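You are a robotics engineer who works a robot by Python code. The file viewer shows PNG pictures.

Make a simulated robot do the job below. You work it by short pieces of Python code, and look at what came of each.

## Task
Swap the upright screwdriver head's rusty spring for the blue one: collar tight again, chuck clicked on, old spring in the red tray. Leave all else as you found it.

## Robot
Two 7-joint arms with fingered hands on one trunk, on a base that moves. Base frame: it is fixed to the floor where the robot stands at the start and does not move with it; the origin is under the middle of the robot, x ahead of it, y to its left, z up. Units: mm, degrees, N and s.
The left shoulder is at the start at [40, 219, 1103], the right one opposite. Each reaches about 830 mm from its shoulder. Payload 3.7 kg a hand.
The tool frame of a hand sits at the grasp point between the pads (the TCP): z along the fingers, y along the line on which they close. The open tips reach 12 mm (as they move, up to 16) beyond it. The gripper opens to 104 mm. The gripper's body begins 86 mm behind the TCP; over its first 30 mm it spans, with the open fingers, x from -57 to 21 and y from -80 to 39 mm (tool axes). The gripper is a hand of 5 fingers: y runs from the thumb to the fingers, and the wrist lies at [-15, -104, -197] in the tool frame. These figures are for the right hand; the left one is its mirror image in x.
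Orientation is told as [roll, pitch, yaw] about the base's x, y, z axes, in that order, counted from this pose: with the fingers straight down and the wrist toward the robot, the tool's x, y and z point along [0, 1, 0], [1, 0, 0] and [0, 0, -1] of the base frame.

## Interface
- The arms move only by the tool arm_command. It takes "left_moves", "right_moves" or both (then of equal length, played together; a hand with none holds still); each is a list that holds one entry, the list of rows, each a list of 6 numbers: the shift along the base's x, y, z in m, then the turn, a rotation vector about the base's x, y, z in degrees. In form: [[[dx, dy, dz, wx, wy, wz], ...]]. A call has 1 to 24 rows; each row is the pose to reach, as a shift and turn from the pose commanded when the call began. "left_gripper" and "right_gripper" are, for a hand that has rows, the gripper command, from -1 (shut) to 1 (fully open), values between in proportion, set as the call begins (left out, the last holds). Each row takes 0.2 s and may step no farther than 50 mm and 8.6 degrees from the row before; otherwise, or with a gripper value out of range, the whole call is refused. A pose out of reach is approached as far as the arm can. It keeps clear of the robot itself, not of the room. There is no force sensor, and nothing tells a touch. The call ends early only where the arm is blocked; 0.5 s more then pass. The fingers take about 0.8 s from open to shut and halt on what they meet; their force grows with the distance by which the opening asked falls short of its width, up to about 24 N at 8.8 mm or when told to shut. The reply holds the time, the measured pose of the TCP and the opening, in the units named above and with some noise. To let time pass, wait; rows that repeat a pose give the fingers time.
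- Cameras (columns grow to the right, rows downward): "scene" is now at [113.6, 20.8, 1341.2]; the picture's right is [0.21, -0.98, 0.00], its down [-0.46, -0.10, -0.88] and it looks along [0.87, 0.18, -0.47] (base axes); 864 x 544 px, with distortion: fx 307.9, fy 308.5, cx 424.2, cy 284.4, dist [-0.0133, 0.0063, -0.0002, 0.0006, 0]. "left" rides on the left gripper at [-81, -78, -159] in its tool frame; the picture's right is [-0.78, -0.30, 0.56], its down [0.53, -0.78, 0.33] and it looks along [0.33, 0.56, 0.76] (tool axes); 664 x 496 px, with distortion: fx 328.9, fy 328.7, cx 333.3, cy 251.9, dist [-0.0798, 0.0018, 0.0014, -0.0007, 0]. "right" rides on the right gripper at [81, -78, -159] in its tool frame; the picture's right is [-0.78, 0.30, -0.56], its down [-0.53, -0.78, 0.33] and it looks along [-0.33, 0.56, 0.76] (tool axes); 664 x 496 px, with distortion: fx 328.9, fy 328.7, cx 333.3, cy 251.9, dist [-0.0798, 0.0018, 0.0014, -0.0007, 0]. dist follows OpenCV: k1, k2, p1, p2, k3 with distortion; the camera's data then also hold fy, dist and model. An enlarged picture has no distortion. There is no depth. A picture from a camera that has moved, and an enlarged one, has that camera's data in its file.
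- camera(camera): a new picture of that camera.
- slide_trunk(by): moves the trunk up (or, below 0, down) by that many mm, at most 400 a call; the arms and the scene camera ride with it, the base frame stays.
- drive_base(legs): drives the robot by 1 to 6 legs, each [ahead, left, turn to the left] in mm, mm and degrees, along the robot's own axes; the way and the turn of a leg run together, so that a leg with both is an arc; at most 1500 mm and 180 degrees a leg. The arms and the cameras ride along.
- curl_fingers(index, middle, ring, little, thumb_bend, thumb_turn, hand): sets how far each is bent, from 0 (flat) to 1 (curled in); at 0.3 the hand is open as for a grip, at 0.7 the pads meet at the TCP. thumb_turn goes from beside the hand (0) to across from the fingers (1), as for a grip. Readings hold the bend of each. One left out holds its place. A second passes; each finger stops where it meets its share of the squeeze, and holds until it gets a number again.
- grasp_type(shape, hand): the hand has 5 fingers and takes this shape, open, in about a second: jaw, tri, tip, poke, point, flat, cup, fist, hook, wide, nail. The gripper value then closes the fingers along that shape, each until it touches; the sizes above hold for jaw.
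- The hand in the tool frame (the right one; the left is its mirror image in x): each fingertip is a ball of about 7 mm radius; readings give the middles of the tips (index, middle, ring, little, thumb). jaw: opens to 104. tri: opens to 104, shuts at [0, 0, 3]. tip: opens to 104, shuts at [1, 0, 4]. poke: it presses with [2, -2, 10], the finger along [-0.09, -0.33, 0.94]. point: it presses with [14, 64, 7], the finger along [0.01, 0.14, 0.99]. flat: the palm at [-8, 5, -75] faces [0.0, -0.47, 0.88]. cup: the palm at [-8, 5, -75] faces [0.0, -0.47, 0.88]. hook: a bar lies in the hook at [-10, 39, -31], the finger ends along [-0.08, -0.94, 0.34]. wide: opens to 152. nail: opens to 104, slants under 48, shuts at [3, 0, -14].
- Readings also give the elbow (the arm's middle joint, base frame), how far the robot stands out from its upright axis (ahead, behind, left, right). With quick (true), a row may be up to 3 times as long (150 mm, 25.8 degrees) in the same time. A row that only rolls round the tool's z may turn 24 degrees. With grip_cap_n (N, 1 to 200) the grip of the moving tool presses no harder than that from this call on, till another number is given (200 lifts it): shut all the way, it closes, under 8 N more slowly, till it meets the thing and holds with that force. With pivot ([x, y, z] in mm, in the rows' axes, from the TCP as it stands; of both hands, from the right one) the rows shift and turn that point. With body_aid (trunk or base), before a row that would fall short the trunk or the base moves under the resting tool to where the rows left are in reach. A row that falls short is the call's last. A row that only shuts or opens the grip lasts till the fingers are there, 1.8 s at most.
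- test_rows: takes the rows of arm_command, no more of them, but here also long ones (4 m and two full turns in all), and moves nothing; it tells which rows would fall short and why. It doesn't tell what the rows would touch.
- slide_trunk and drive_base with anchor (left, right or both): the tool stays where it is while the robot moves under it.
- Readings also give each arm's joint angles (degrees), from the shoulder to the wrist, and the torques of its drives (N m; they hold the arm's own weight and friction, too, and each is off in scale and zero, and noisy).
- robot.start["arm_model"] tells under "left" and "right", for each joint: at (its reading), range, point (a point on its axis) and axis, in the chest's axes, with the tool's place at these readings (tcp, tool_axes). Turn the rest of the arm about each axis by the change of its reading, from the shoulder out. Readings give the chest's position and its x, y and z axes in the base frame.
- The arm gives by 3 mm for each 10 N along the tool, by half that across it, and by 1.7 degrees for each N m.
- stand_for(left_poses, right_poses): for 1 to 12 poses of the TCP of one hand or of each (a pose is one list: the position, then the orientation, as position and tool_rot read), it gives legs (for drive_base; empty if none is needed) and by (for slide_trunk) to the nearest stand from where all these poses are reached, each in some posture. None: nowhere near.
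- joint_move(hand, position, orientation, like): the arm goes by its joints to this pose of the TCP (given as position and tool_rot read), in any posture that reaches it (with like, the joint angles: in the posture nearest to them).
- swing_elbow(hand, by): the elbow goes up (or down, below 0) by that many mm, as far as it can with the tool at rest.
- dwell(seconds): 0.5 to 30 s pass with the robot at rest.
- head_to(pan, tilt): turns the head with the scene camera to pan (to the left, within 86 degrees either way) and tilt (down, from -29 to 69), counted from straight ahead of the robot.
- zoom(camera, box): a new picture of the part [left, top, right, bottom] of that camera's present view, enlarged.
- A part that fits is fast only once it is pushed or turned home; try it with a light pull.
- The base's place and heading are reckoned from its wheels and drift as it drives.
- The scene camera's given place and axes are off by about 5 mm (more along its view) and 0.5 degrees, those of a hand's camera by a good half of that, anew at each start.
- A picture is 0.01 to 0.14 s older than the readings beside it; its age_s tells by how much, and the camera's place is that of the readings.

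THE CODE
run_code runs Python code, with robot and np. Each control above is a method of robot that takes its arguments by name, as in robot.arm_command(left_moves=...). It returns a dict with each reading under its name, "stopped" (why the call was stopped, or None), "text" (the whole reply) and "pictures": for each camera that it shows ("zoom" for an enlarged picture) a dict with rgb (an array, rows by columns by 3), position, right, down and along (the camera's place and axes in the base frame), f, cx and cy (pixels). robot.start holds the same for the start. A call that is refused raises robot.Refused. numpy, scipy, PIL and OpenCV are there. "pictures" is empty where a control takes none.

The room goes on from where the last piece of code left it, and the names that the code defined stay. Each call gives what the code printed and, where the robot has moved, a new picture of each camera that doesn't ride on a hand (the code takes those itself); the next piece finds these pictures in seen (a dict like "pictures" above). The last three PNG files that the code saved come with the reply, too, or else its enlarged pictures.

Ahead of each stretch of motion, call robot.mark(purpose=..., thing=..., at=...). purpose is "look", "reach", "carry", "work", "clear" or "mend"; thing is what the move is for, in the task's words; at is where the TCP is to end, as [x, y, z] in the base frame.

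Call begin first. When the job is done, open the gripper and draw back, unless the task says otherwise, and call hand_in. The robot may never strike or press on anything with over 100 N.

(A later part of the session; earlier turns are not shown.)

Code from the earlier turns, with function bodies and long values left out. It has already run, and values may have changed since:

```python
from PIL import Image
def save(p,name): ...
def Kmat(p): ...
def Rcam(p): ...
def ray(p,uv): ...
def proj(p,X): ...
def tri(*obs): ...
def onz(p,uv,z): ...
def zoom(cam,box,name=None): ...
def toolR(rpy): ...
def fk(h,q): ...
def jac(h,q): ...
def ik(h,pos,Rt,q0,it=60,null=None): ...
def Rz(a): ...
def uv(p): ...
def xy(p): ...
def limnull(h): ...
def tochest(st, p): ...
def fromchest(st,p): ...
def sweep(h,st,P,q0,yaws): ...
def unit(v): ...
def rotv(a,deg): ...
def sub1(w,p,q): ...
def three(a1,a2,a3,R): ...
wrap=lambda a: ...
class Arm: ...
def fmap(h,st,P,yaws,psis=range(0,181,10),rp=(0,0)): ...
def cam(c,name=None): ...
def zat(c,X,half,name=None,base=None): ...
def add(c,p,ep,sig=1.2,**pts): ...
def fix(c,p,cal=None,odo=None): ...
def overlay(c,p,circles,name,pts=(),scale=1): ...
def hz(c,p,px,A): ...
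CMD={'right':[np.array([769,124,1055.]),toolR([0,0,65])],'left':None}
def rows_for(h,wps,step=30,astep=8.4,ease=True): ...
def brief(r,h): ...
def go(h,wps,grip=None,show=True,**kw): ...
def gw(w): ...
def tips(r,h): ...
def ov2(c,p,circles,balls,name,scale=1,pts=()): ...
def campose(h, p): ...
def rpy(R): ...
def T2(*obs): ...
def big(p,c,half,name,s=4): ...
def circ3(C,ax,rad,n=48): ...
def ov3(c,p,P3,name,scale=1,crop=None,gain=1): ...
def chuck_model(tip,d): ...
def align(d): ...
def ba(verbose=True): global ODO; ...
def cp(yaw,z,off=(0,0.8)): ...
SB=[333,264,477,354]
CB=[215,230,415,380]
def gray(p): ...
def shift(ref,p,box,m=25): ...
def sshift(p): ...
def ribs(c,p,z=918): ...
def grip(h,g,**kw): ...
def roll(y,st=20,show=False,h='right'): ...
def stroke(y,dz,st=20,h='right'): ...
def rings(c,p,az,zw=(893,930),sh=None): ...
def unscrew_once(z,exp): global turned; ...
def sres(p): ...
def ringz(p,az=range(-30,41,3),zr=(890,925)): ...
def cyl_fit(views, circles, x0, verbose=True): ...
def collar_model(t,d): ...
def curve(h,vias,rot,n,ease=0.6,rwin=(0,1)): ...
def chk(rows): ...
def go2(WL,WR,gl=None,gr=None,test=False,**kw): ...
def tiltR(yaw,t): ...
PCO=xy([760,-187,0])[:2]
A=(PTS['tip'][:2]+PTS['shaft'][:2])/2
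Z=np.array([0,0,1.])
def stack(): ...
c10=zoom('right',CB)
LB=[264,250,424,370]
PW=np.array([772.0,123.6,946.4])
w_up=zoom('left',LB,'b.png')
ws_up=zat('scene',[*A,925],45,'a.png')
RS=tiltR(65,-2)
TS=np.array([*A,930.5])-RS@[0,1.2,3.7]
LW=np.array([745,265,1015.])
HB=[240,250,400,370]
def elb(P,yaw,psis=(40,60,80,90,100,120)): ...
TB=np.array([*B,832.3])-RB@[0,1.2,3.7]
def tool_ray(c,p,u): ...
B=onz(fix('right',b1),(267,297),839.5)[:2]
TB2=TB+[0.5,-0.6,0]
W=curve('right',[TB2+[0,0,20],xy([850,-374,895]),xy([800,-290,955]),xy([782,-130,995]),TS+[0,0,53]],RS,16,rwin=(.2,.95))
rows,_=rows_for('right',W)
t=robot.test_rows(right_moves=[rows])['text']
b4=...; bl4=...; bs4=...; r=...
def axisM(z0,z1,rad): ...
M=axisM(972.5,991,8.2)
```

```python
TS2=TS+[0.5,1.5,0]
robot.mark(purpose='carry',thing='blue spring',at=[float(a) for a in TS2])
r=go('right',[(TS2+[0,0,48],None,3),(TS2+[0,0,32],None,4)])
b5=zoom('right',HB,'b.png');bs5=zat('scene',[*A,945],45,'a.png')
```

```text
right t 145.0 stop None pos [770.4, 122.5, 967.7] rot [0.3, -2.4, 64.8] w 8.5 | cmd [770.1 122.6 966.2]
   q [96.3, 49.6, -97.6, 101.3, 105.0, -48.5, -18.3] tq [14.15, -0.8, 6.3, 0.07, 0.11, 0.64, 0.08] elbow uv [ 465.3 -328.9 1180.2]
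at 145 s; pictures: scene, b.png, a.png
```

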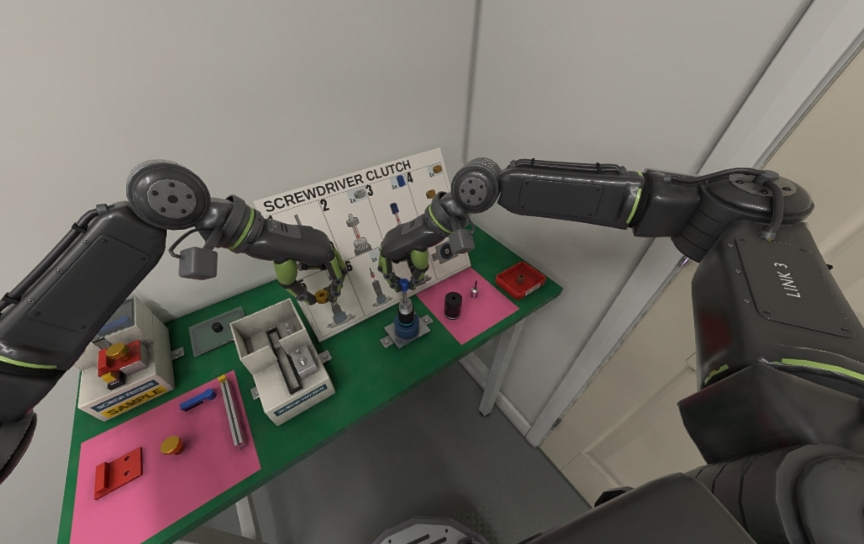

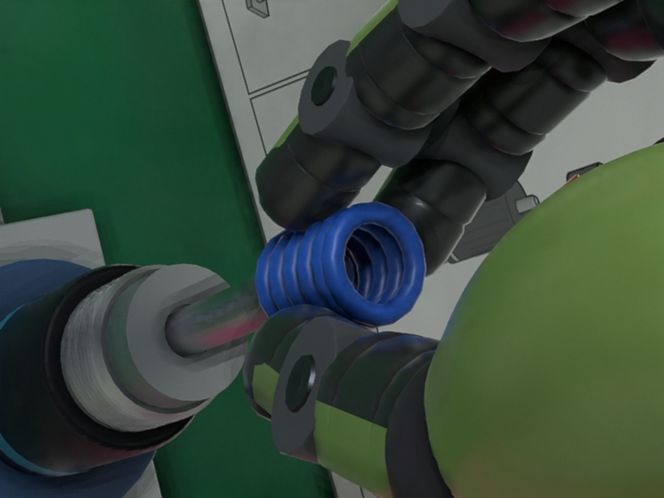

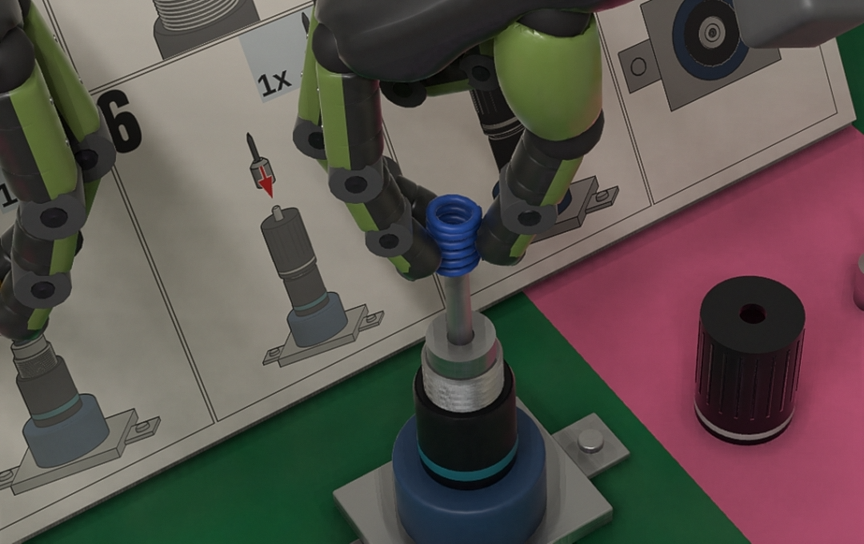

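```python
r=go('right',[(TS2+[0,0,6],None,9),(TS2+[0,0,-0.7],None,3.5)])
b6=zoom('right',HB,'c.png')
robot.mark(purpose='clear',thing='blue spring',at=[float(a) for a in TS2+[0,0,50]])
r=grip('right',gw(34));print(r['right_gripper_width'])
b7=zoom('right',HB,'b.png');bs7=zat('scene',[*A,925],45,'a.png')
```

```text
right t 146.3 stop None pos [769.3, 124.1, 932.5] rot [0.3, -2.4, 64.8] w 8.2 | cmd [770.1 122.6 933.5]
   q [92.4, 49.5, -98.5, 101.2, 102.1, -45.2, -18.8] tq [13.92, 0.01, 6.25, 0.7, 0.1, 0.75, 0.08] elbow uv [ 469.8 -330.3 1162.1]
31.7
at 148 s; pictures: scene, c.png, b.png, a.png
```

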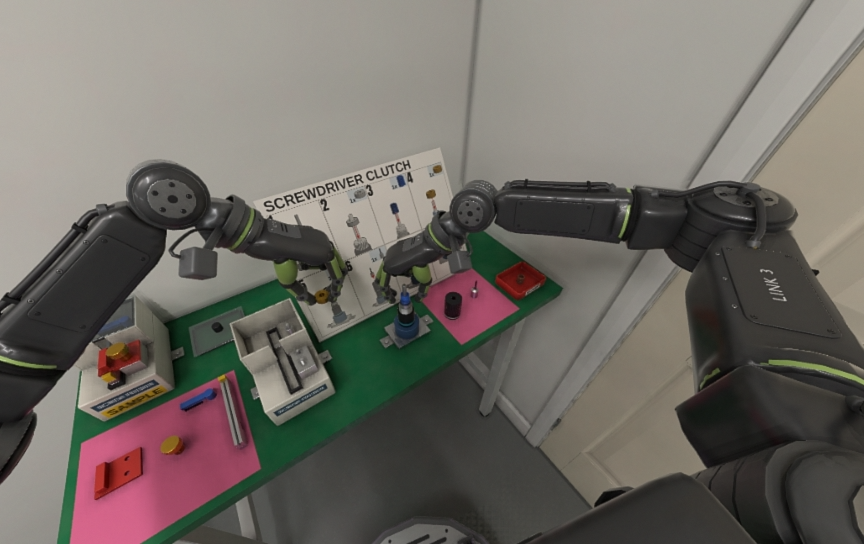

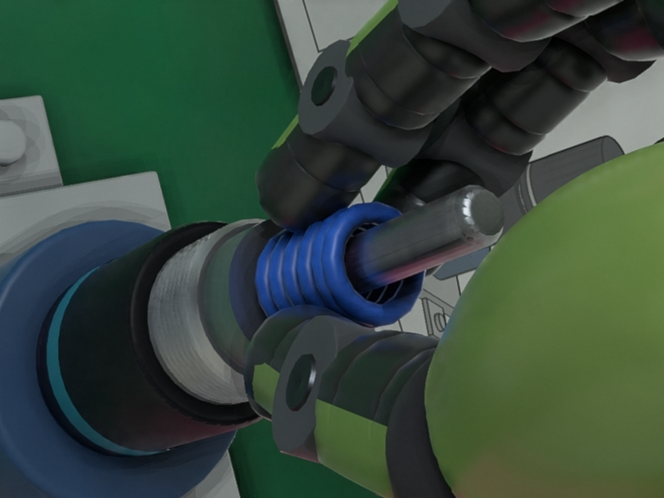

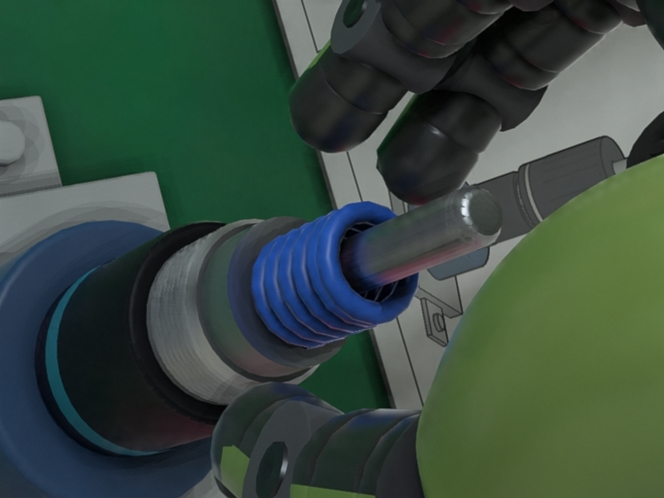

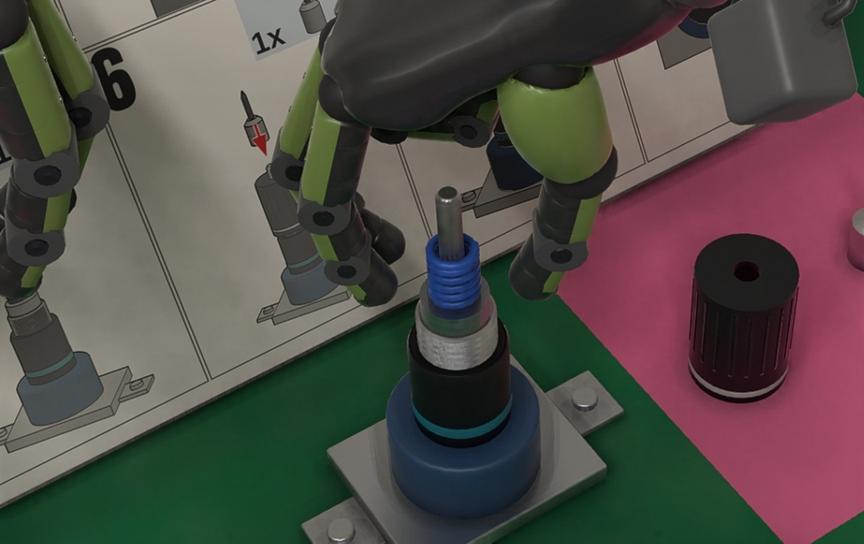

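```python
robot.mark(purpose='carry',thing='brass washer',at=[float(a) for a in PW])
WR=curve('right',[TS2+[0,0,25],TS2+[0,-6,50],[778,40,986],[783,-35,975]],[0,0,65],11)+[([783,-35,975],None)]*2
WL=[(LW,None)]*4+curve('left',[[757,215,1005],[770,145,988],PW+[0,0,30]],None,9)
go2(WL,WR,test=True)
print([round(np.linalg.norm(np.array(a[0])-b[0])) for a,b in zip(WL,WR)])
r=go2(WL,WR)
w2=zoom('left',LB);ws2=zat('scene',[*A,925],45);wr2=zat('right',[*A,955],45,'c.png')
Image.fromarray(np.hstack([w_up['rgb'][150:450,200:664],w2['rgb'][150:450,200:664]])).resize((1392,450),Image.BICUBIC).save('b.png')
Image.fromarray(np.hstack([ws_up['rgb'][110:350,380:530],ws2['rgb'][110:350,380:530]])).resize((900,720),Image.BICUBIC).save('a.png')
```

```text
13 13 (np.float64(21.9), np.float64(0.0)) (np.float64(29.0), np.float64(0.2)) every row is in reach
left fingertips at the last pose, as now bent (base frame): [[762.0, 109.0, 974.0], [780.0, 111.0, 974.0], [796.0, 132.0, 1043.0], [807.0, 135.0, 1047.0], [769.0, 140.0, 974.0]]
right fingertips at the last pose, as now bent (base frame): [[785.0, -9.0, 971.0], [800.0, -17.0, 971.0], [803.0, -52.0, 1031.0], [812.0, -57.0, 1037.0], [772.0, -58.0, 971.0]]
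[161, 155, 152, 162, 176, 189, 196, 197, 194, 189, 181, 168, 159]
left t 151.5 stop None pos [769.9, 124.1, 978.0] rot [-0.1, -2.1, -85.0] w 16.0 | cmd [772.  123.6 976.4]
   q [74.1, 4.8, -62.5, 74.6, 81.5, -73.2, -22.7] tq [17.62, -1.12, 5.69, 3.46, 0.28, 0.75, 0.02] elbow uv [ 722.5  304.4 1079.9]
right t 151.5 stop None pos [783.3, -34.4, 974.3] rot [0.3, -0.2, 64.9] w 31.7 | cmd [783. -35. 975.]
   q [94.5, 62.8, -93.7, 89.0, 117.5, -62.4, -45.1] tq [12.3, -0.6, 6.2, 0.16, 0.43, 0.44, 0.06] elbow uv [ 398.9 -356.5 1171. ]
at 152 s; pictures: scene, c.png, b.png, a.png
```

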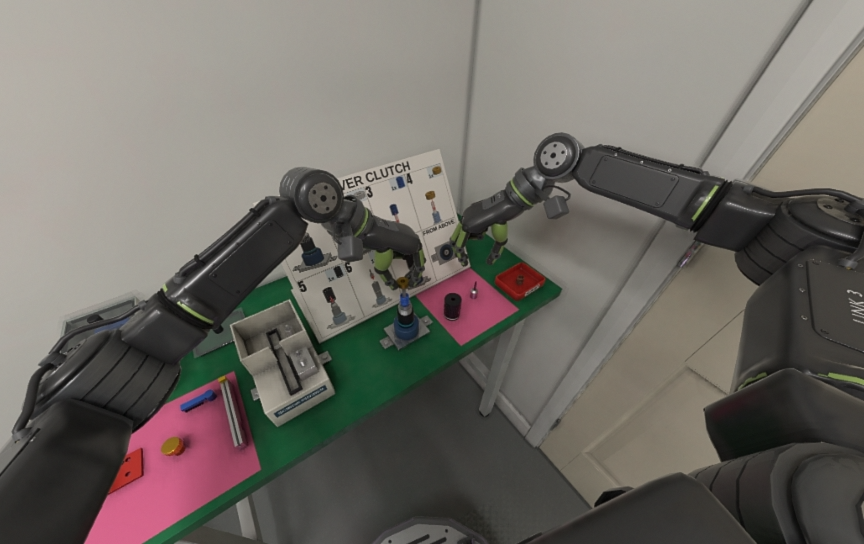

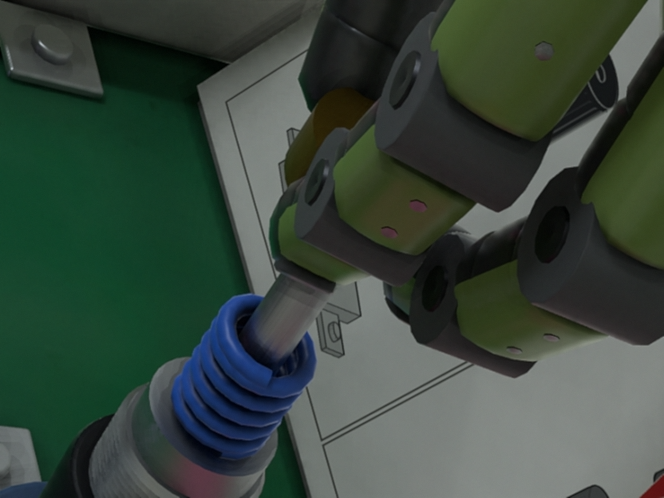

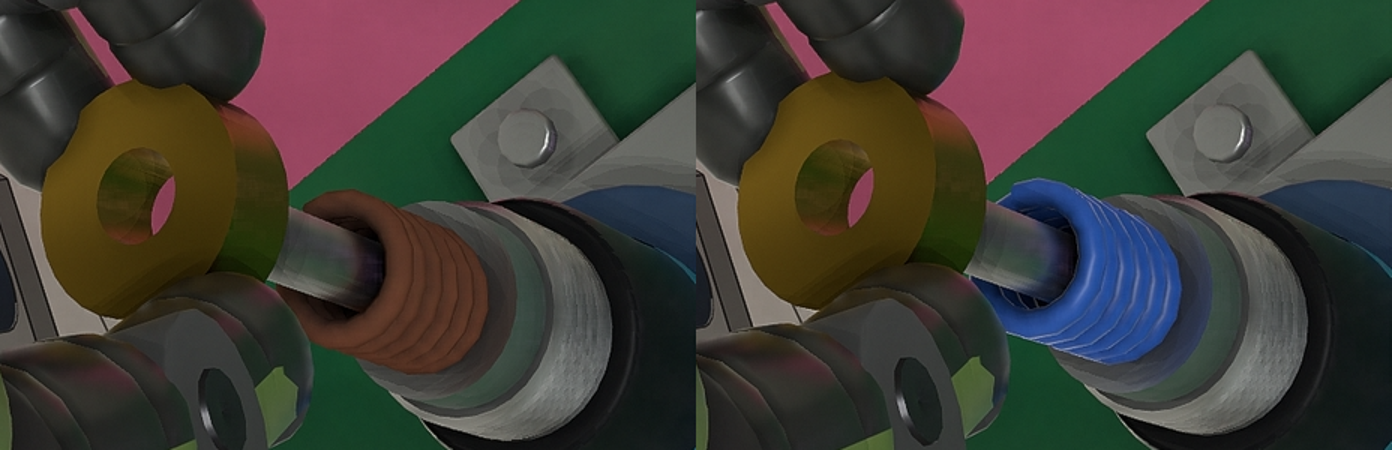

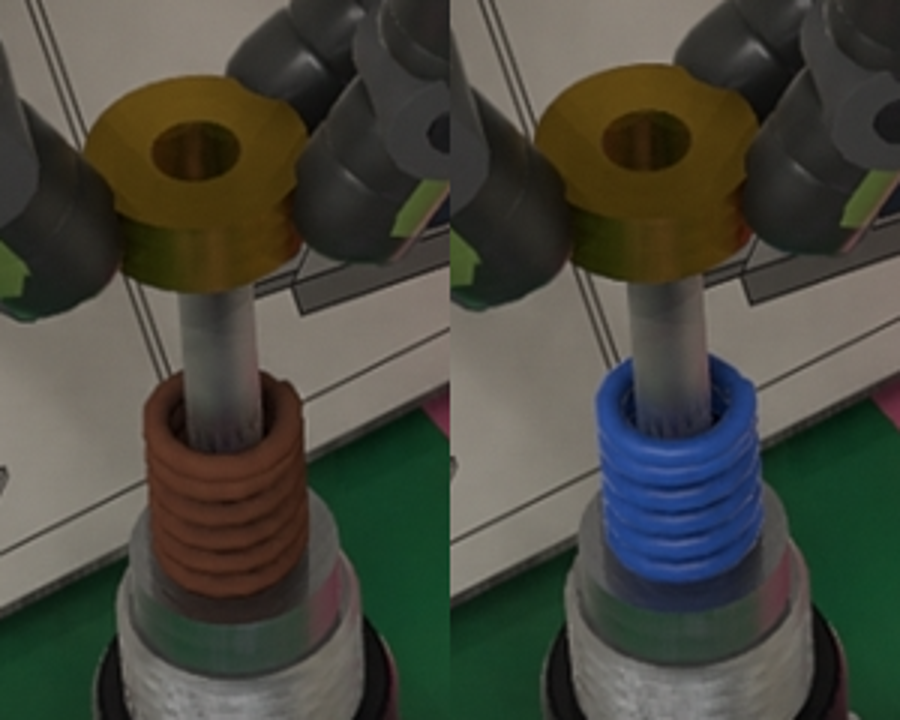

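```python
def M2(dx,dy,z): return [circ3([*A,950],Z,4,24),circ3([*A,940],Z,4,24),circ3([*A,917.2],Z,11.3,30),circ3([A[0]+dx,A[1]+dy,z],Z,4.4,24),circ3([A[0]+dx,A[1]+dy,z],Z,11.3,40),circ3([A[0]+dx,A[1]+dy,z-9.3],Z,11.3,40)]
M=M2(0,0,978)
ov3('scene',ws2,M,'a.png',4.5,(390,115,520,340),1.4);ov3('left',w2,M,'b.png',2.8,(210,180,600,440),1.5);ov3('right',wr2,M,'c.png',2,(80,60,480,496),1.5)
```

```text
at 152 s; pictures: a.png, b.png, c.png
```

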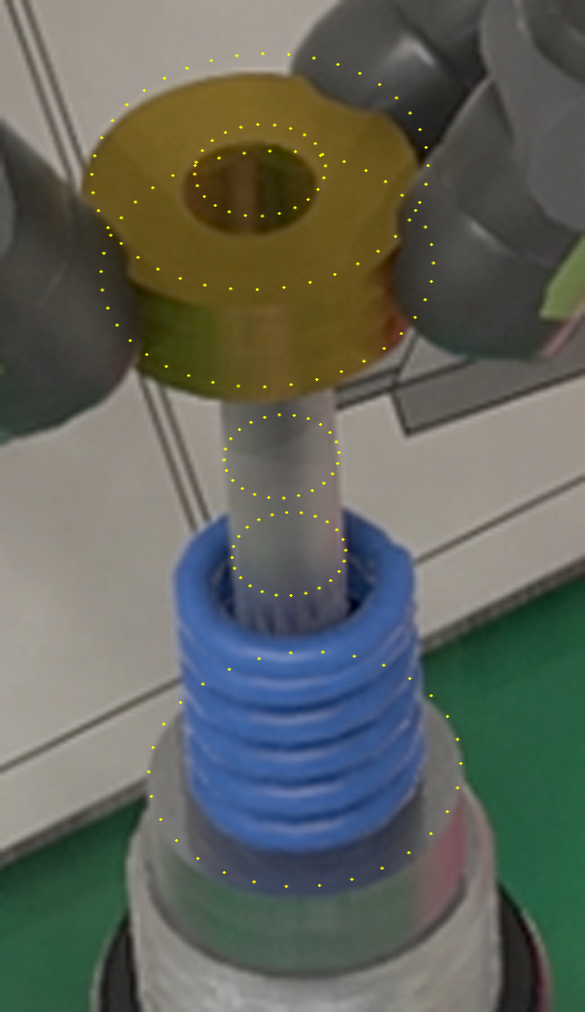

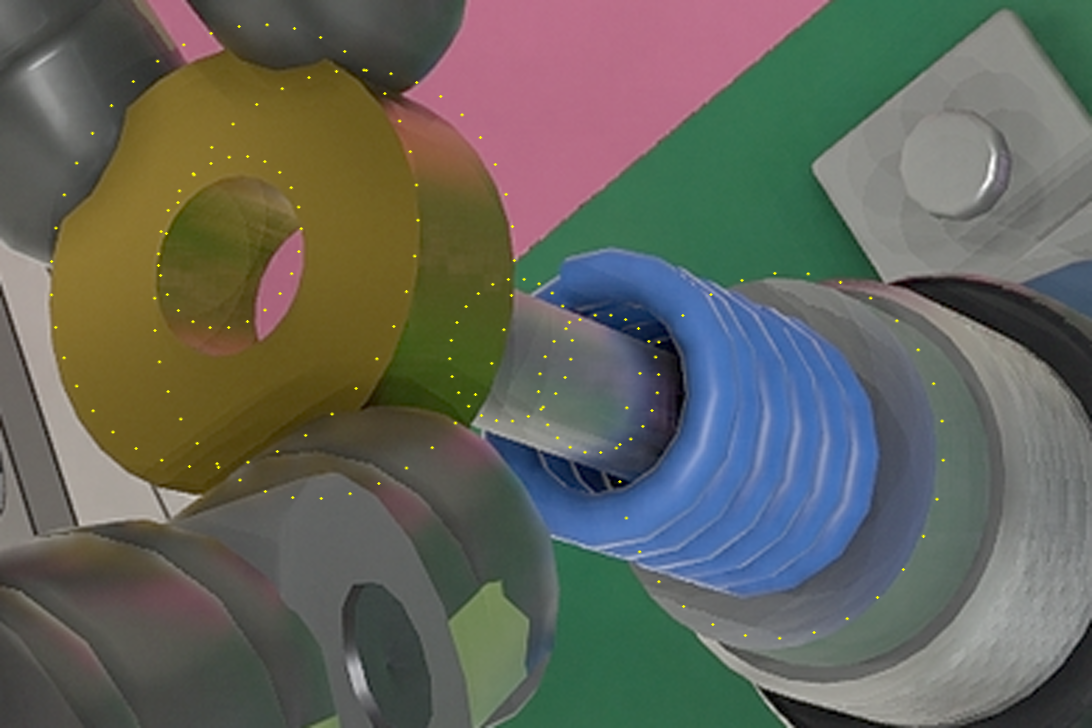

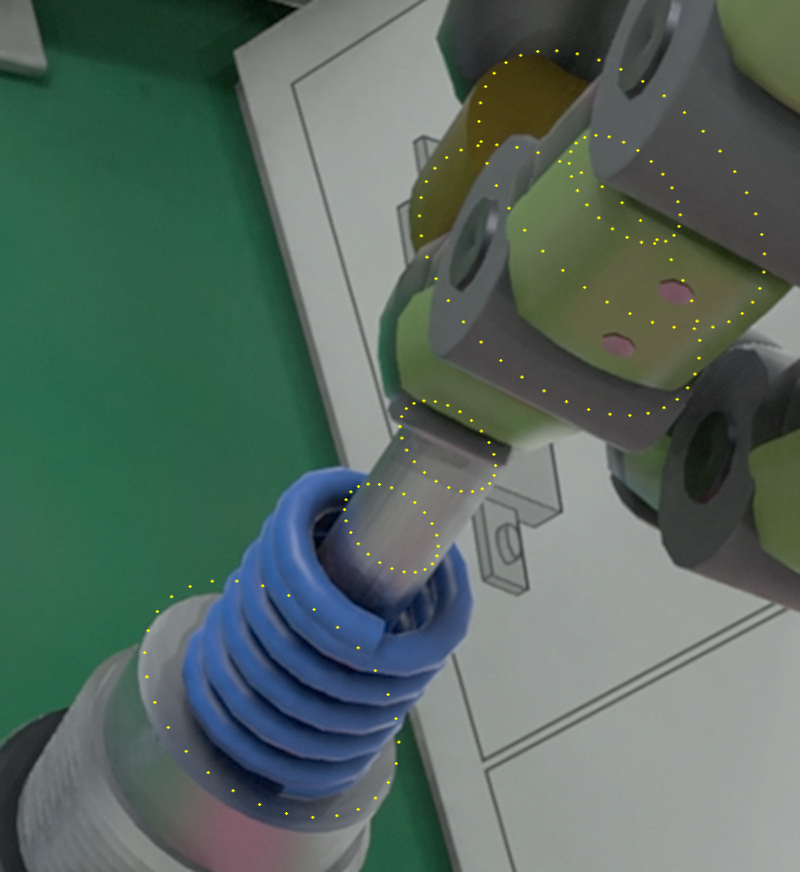

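```python
PW2=PW+[0.25,-0.8,0]
r=go('left',[(PW2+[0,0,27],None,3),(PW2+[0,0,17],None,2.5)])
w3=zoom('left',LB,'b.png');ws3=zat('scene',[*A,925],45,'a.png')
```

```text
left t 153.0 stop None pos [771.0, 122.7, 965.4] rot [-0.1, -2.1, -85.0] w 16.0 | cmd [772.2 122.8 963.4]
   q [73.0, 4.7, -63.0, 74.1, 80.9, -72.3, -23.5] tq [17.57, -1.21, 5.59, 3.33, 0.26, 0.81, -0.01] elbow uv [ 724.5  301.3 1075.3]
at 153 s; pictures: scene, b.png, a.png
```

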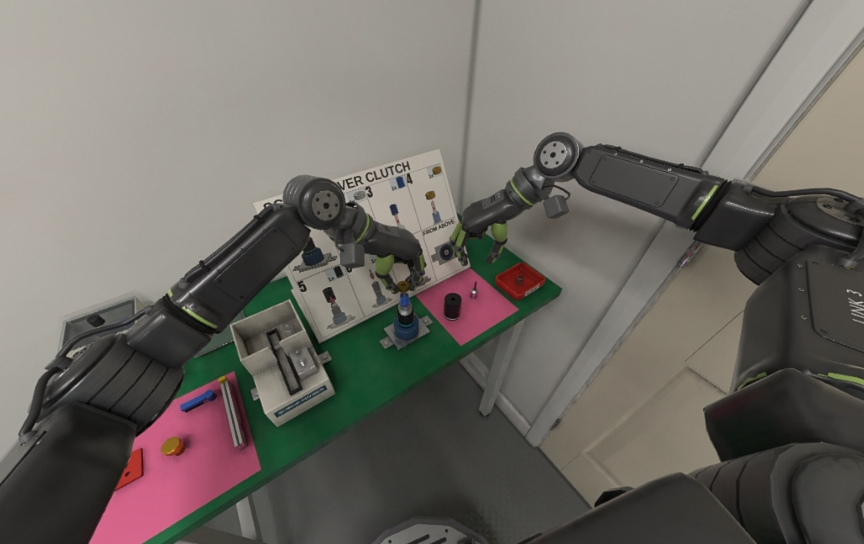

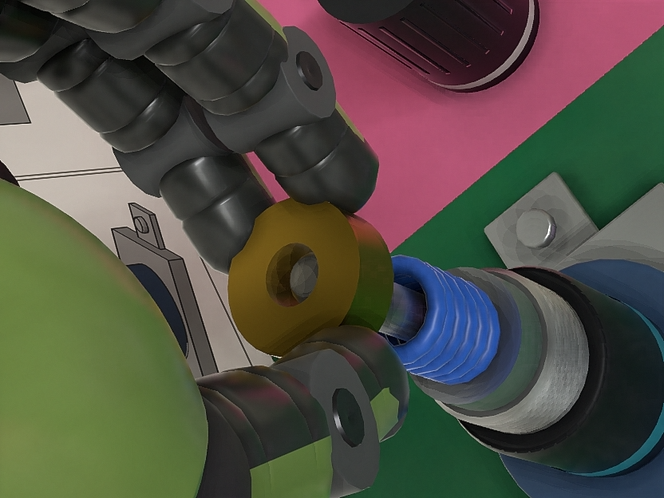

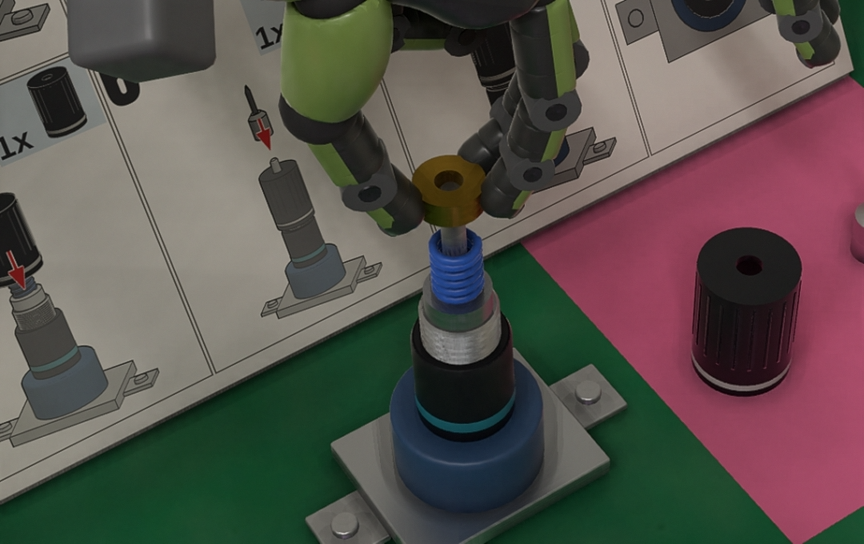

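```python
r=go('left',[(PW2+[0,0,4],None,6.5),(PW2+[0,0,-0.3],None,2.5)])
w4=zoom('left',LB,'c.png')
robot.mark(purpose='clear',thing='brass washer',at=[745,265,1015])
r=grip('left',gw(42));print(r['left_gripper_width'])
w5=zoom('left',LB,'b.png');ws5=zat('scene',[*A,925],45,'a.png')
rc=zat('right',[*PCO,850],55)
```

```text
left t 154.1 stop None pos [771.3, 123.0, 948.0] rot [-0.1, -2.1, -85.0] w 16.0 | cmd [772.2 122.8 946.1]
   q [71.2, 4.9, -63.6, 74.0, 79.9, -70.9, -24.3] tq [17.24, -1.68, 5.4, 3.88, 0.23, 0.82, 0.03] elbow uv [ 718.2  305.8 1063.8]
43.3
at 155 s; pictures: scene, c.png, b.png, a.png
```

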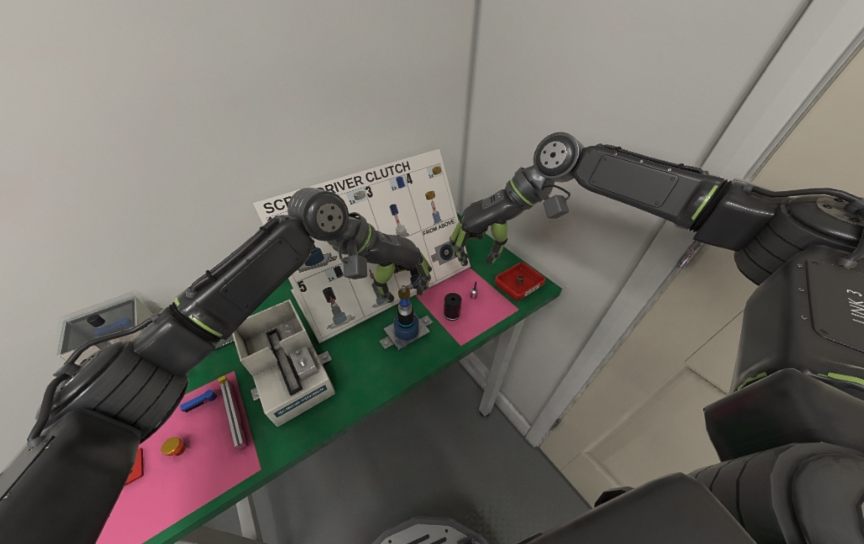

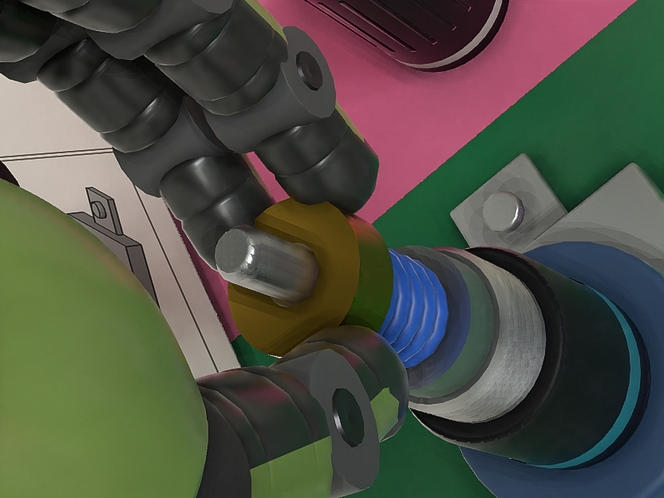

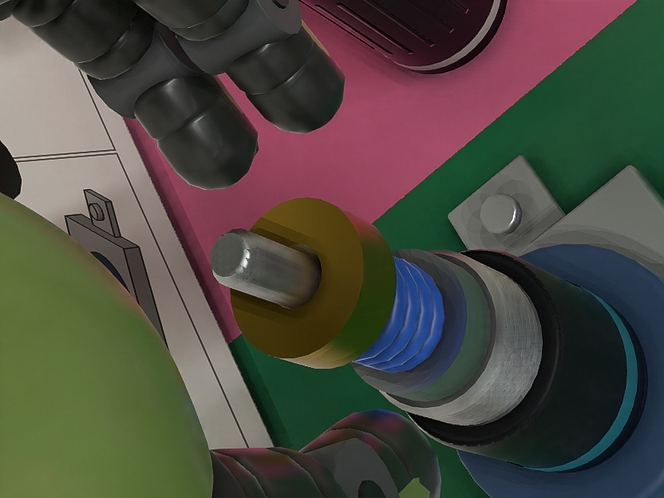

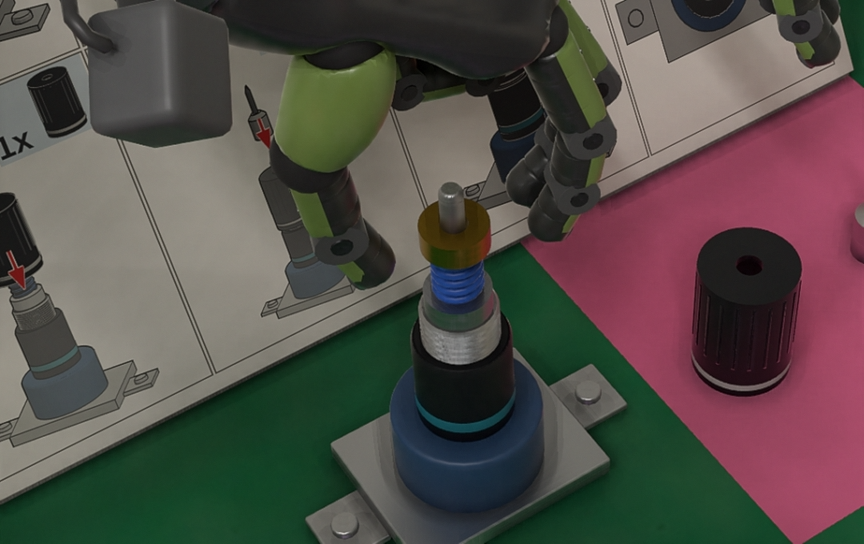

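```python
print('collar top',T2(('scene',ws5,(749,264)),('left',bl4,(446,141))),PCO)
LW2=np.array([745,355,1030.])
robot.mark(purpose='reach',thing='collar',at=[*PCO,851])
WL=curve('left',[PW2+[0,0,20],PW2+[0,6,40],[765,200,1003],LW2],None,13)
WR=[(CMD['right'][0],None)]*2+curve('right',[[783,-10,930],[*PCO,893],[*PCO,872],[*PCO,851]],[0,0,90],11,rwin=(0,.6))
go2(WL,WR,test=True)
print([round(np.linalg.norm(np.array(a[0])-b[0])) for a,b in zip(WL,WR)])
r=go2(WL,WR,gr=gw(52))
c11=zoom('right',CB,'b.png');save(c10,'c.png');s14=zat('scene',[*(A+PCO)/2,880],50,'a.png')
```

```text
collar top (array([782.6,  10.3, 871.9]), [0.1, 0.1]) [782.6  10.6]
13 13 (np.float64(29.2), np.float64(0.0)) (np.float64(17.0), np.float64(3.8)) every row is in reach
left fingertips at the last pose, as now bent (base frame): [[737.0, 325.0, 1028.0], [755.0, 326.0, 1028.0], [768.0, 365.0, 1091.0], [779.0, 368.0, 1097.0], [741.0, 383.0, 1028.0]]
right fingertips at the last pose, as now bent (base frame): [[773.0, 35.0, 847.0], [790.0, 35.0, 847.0], [808.0, 4.0, 906.0], [819.0, 3.0, 913.0], [782.0, -14.0, 847.0]]
[159, 159, 165, 182, 208, 233, 256, 278, 303, 332, 356, 376, 390]
left t 159.1 stop None pos [744.7, 354.8, 1031.2] rot [-0.1, -2.1, -84.9] w 43.7 | cmd [ 745.  355. 1030.]
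   q [70.9, 38.1, -48.8, 96.8, 98.0, -86.4, -30.1] tq [15.18, 0.38, 5.6, 1.95, 0.36, 0.73, 0.02] elbow uv [ 713.9  485.  1082.7]
right t 159.1 stop None pos [783.9, 11.9, 851.4] rot [0.1, 0.0, 90.0] w 48.3 | cmd [782.6  10.6 851. ]
   q [79.2, 50.0, -92.8, 75.8, 122.6, -64.3, -76.1] tq [14.74, 1.33, 5.56, 0.67, 0.56, 0.08, 0.06] elbow uv [ 465.2 -329.4 1114.4]
at 159 s; pictures: scene, b.png, c.png, a.png
```

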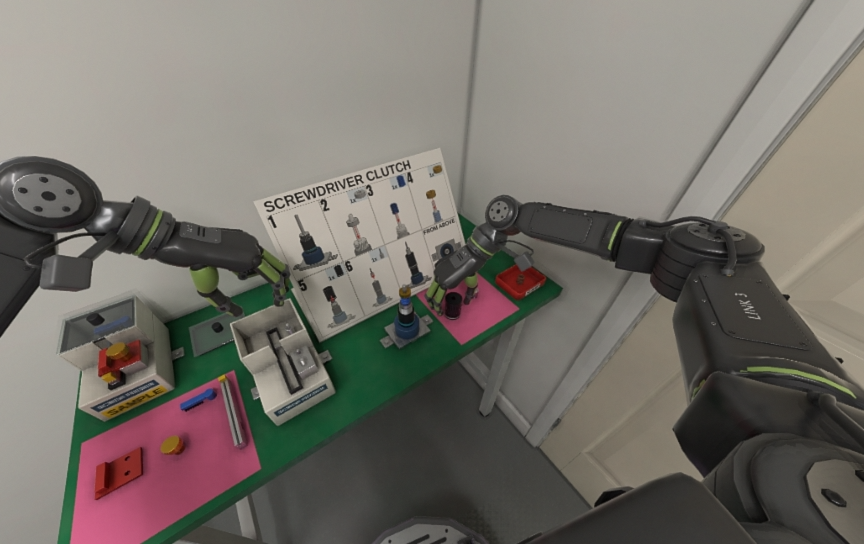

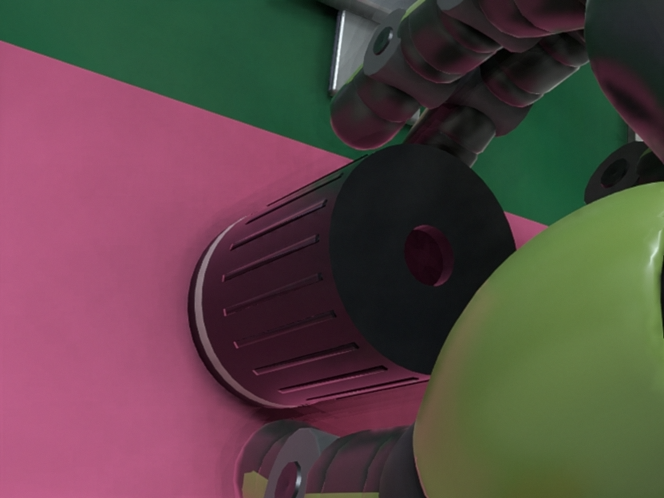

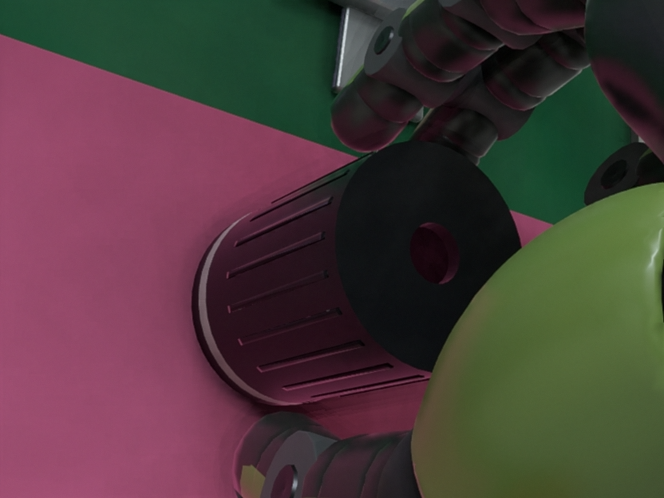

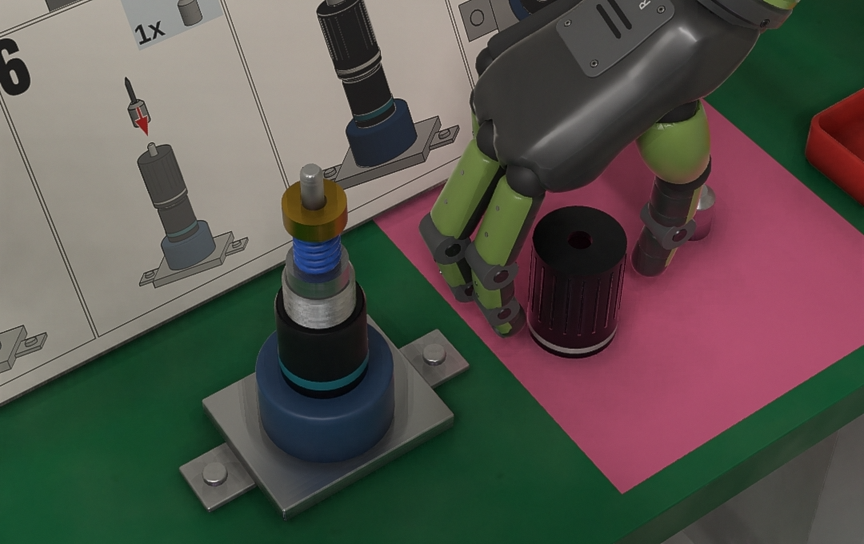

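```python
r=grip('right',-1,grip_cap_n=200);print(r['right_gripper_width'])
robot.mark(purpose='carry',thing='collar',at=[*A,941])
W=curve('right',[[*PCO,880],[782,18,950],[777,62,1003],[*A,1004]],[0,0,130],13,rwin=(.15,1))
rows,_=rows_for('right',W);t=robot.test_rows(right_moves=[rows])['text'];print(chk(rows),t)
print([(w[0].round()) for w in W])
if t.startswith('every'):
    r=go('right',W);print(r['right_fingertips'])
    c12=zoom('right',CB);s15=zoom('scene',[333,240,477,330]);l15=zat('left',[*A,975],42)
    M=collar_model(np.array([*A,1023.5]),Z)+[circ3([*A,947.3],Z,11.3),circ3([*A,917.2],Z,11.3)]
    ov3('scene',s15,M,'a.png',2.5,(330,60,560,430),1.5);ov3('right',c12,M,'b.png',1.7,(80,110,560,460),1.5);ov3('left',l15,M,'c.png',1.5,None,1.4)
```

```text
30.6
(np.float64(25.6), np.float64(3.6)) every row is in reach
right fingertips at the last pose, as now bent (base frame): [[749.0, 133.0, 1000.0], [762.0, 146.0, 1000.0], [794.0, 133.0, 1063.0], [802.0, 139.0, 1069.0], [784.0, 105.0, 1001.0]]
[array([783.,  11., 860.]), array([783.,  11., 874.]), array([783.,  11., 891.]), array([782.,  12., 911.]), array([782.,  15., 933.]), array([782.,  19., 953.]), array([781.,  29., 976.]), array([779.,  46., 996.]), array([ 777.,   63., 1003.]), array([ 775.,   80., 1004.]), array([ 773.,   97., 1004.]), array([ 771.,  112., 1004.]), array([ 770.,  122., 1004.])]
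right t 164.4 stop None pos [770.9, 123.5, 1004.1] rot [0.2, 0.0, 129.8] w 29.0 | cmd [ 770.1  122.3 1004. ]
   q [93.6, 29.2, -87.7, 66.5, 128.4, -95.5, -88.9] tq [16.73, -0.79, 5.23, 0.14, 0.67, -0.15, 0.05] elbow uv [ 557.8 -257.1 1175.3]
[[8.7, 22.4, 4.4], [-9.0, 22.2, 3.3], [-24.7, -4.1, -66.0], [-37.3, -5.7, -70.6], [-0.8, -22.6, 2.6]]
at 164 s; pictures: scene, a.png, b.png, c.png
```

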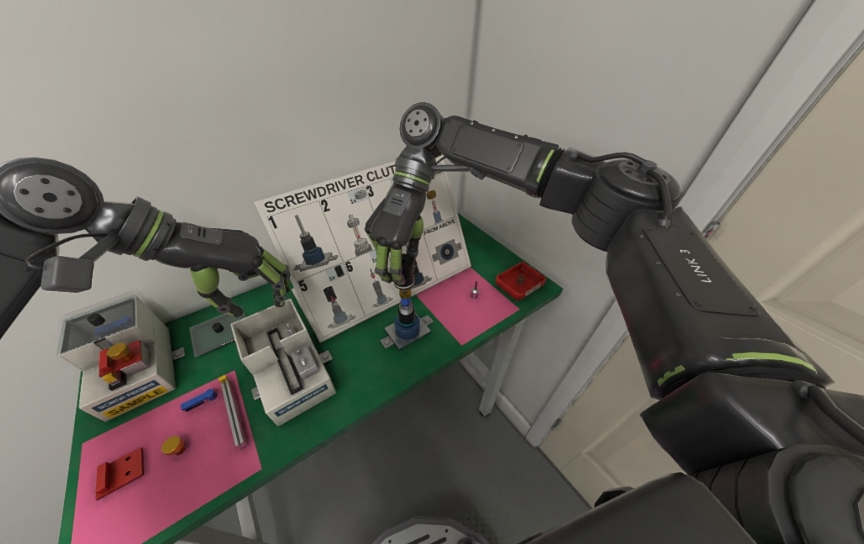

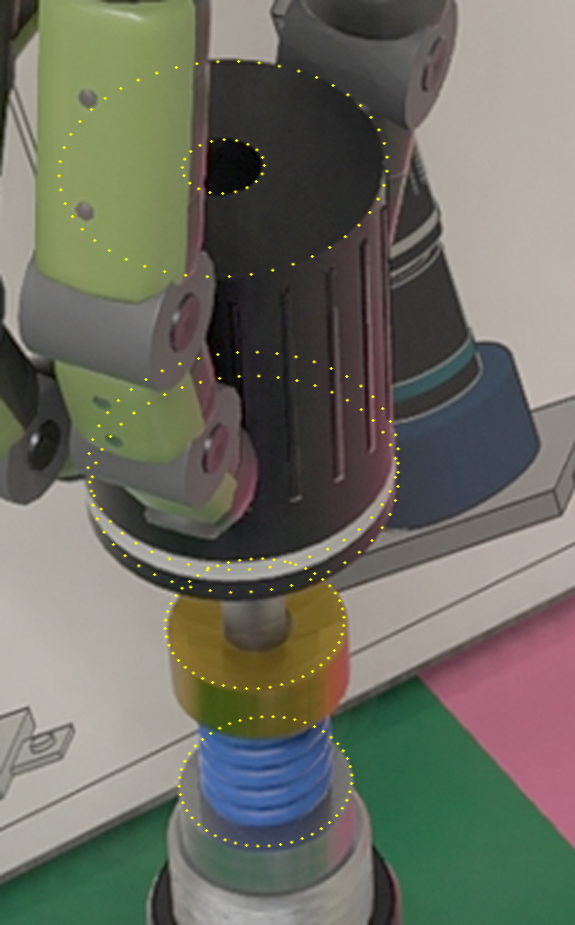

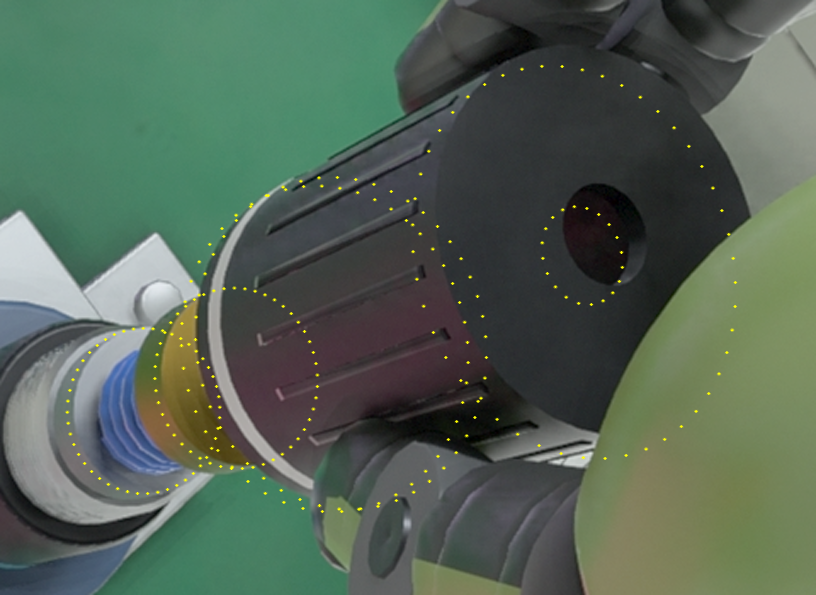

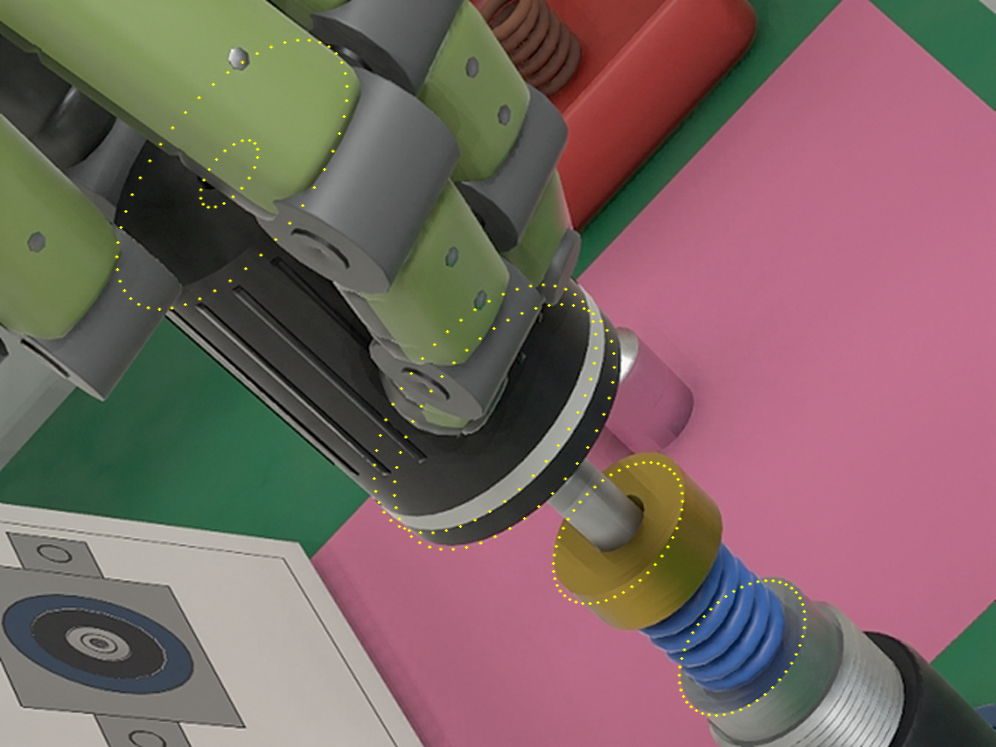

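```python
A2=A+[0.3,0]
r=go('right',[([*A2,975],[0,0,141],10),([*A2,947],[0,0,150],7)])
c13=zoom('right',CB,'b.png');s16=zoom('scene',SB,'a.png');l16=zat('left',[*A,925],42,'c.png');print(ringz(s16,zr=(908,925)))
```

```text
right t 166.3 stop None pos [770.1, 121.8, 946.3] rot [0.4, -0.2, 149.9] w 29.0 | cmd [770.4 122.3 947. ]
   q [89.3, 22.3, -90.7, 58.5, 124.4, -103.2, -110.0] tq [17.91, -0.23, 4.86, 0.69, 0.61, -0.33, 0.13] elbow uv [ 576.8 -226.5 1153.9]
913.74
at 166 s; pictures: scene, b.png, a.png, c.png
```

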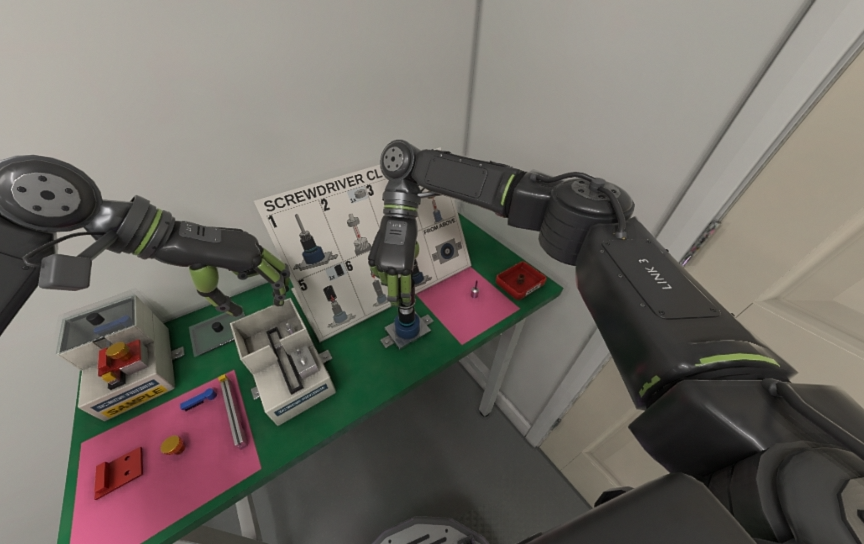

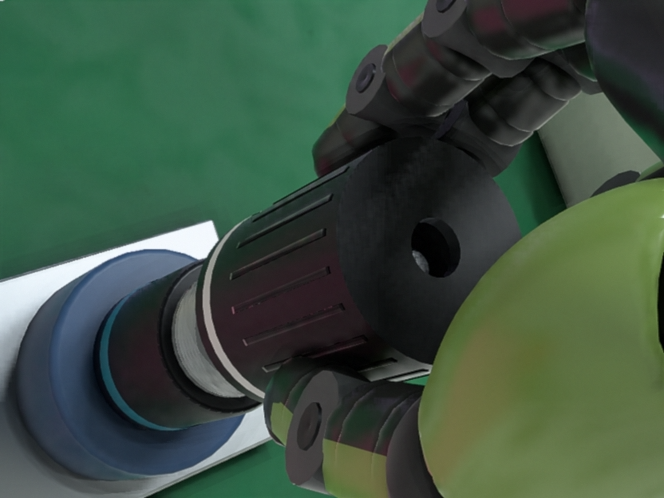

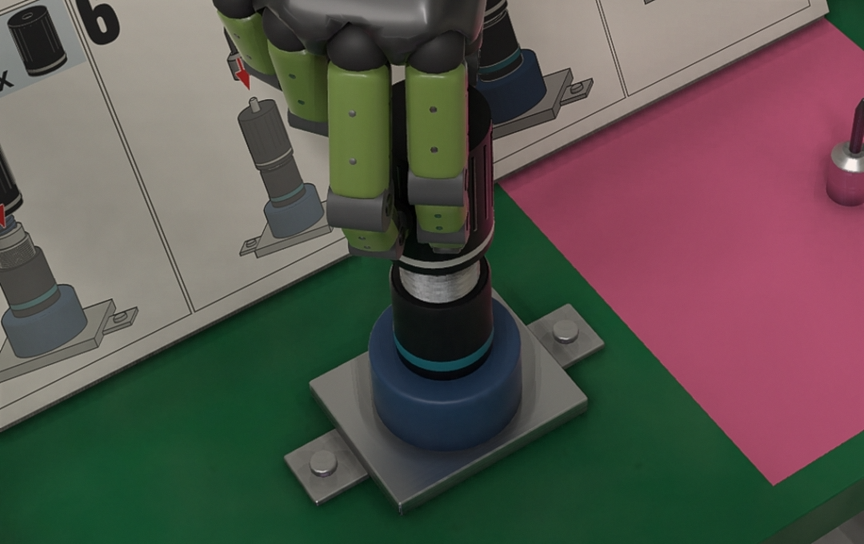

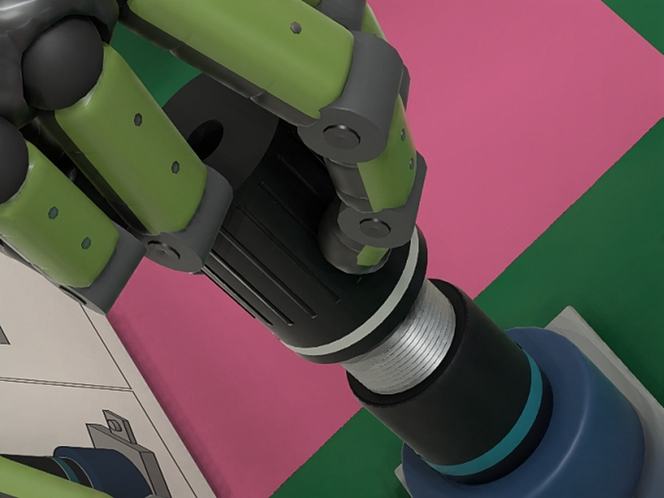

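```python
M=collar_model(np.array([*A,966.3]),Z)+[circ3([*A,961.8],Z,3,16),circ3([*A,894],Z,16,40),circ3([*A,894],Z,13.3,40)]
ov3('scene',s16,M,'a.png',3,(360,60,530,340),1.6);ov3('right',c13,M,'b.png',2.4,(130,120,540,440),1.7);ov3('left',l16,M,'c.png',2.3,(140,50,540,440),1.7)
```

```text
at 166 s; pictures: a.png, b.png, c.png
```

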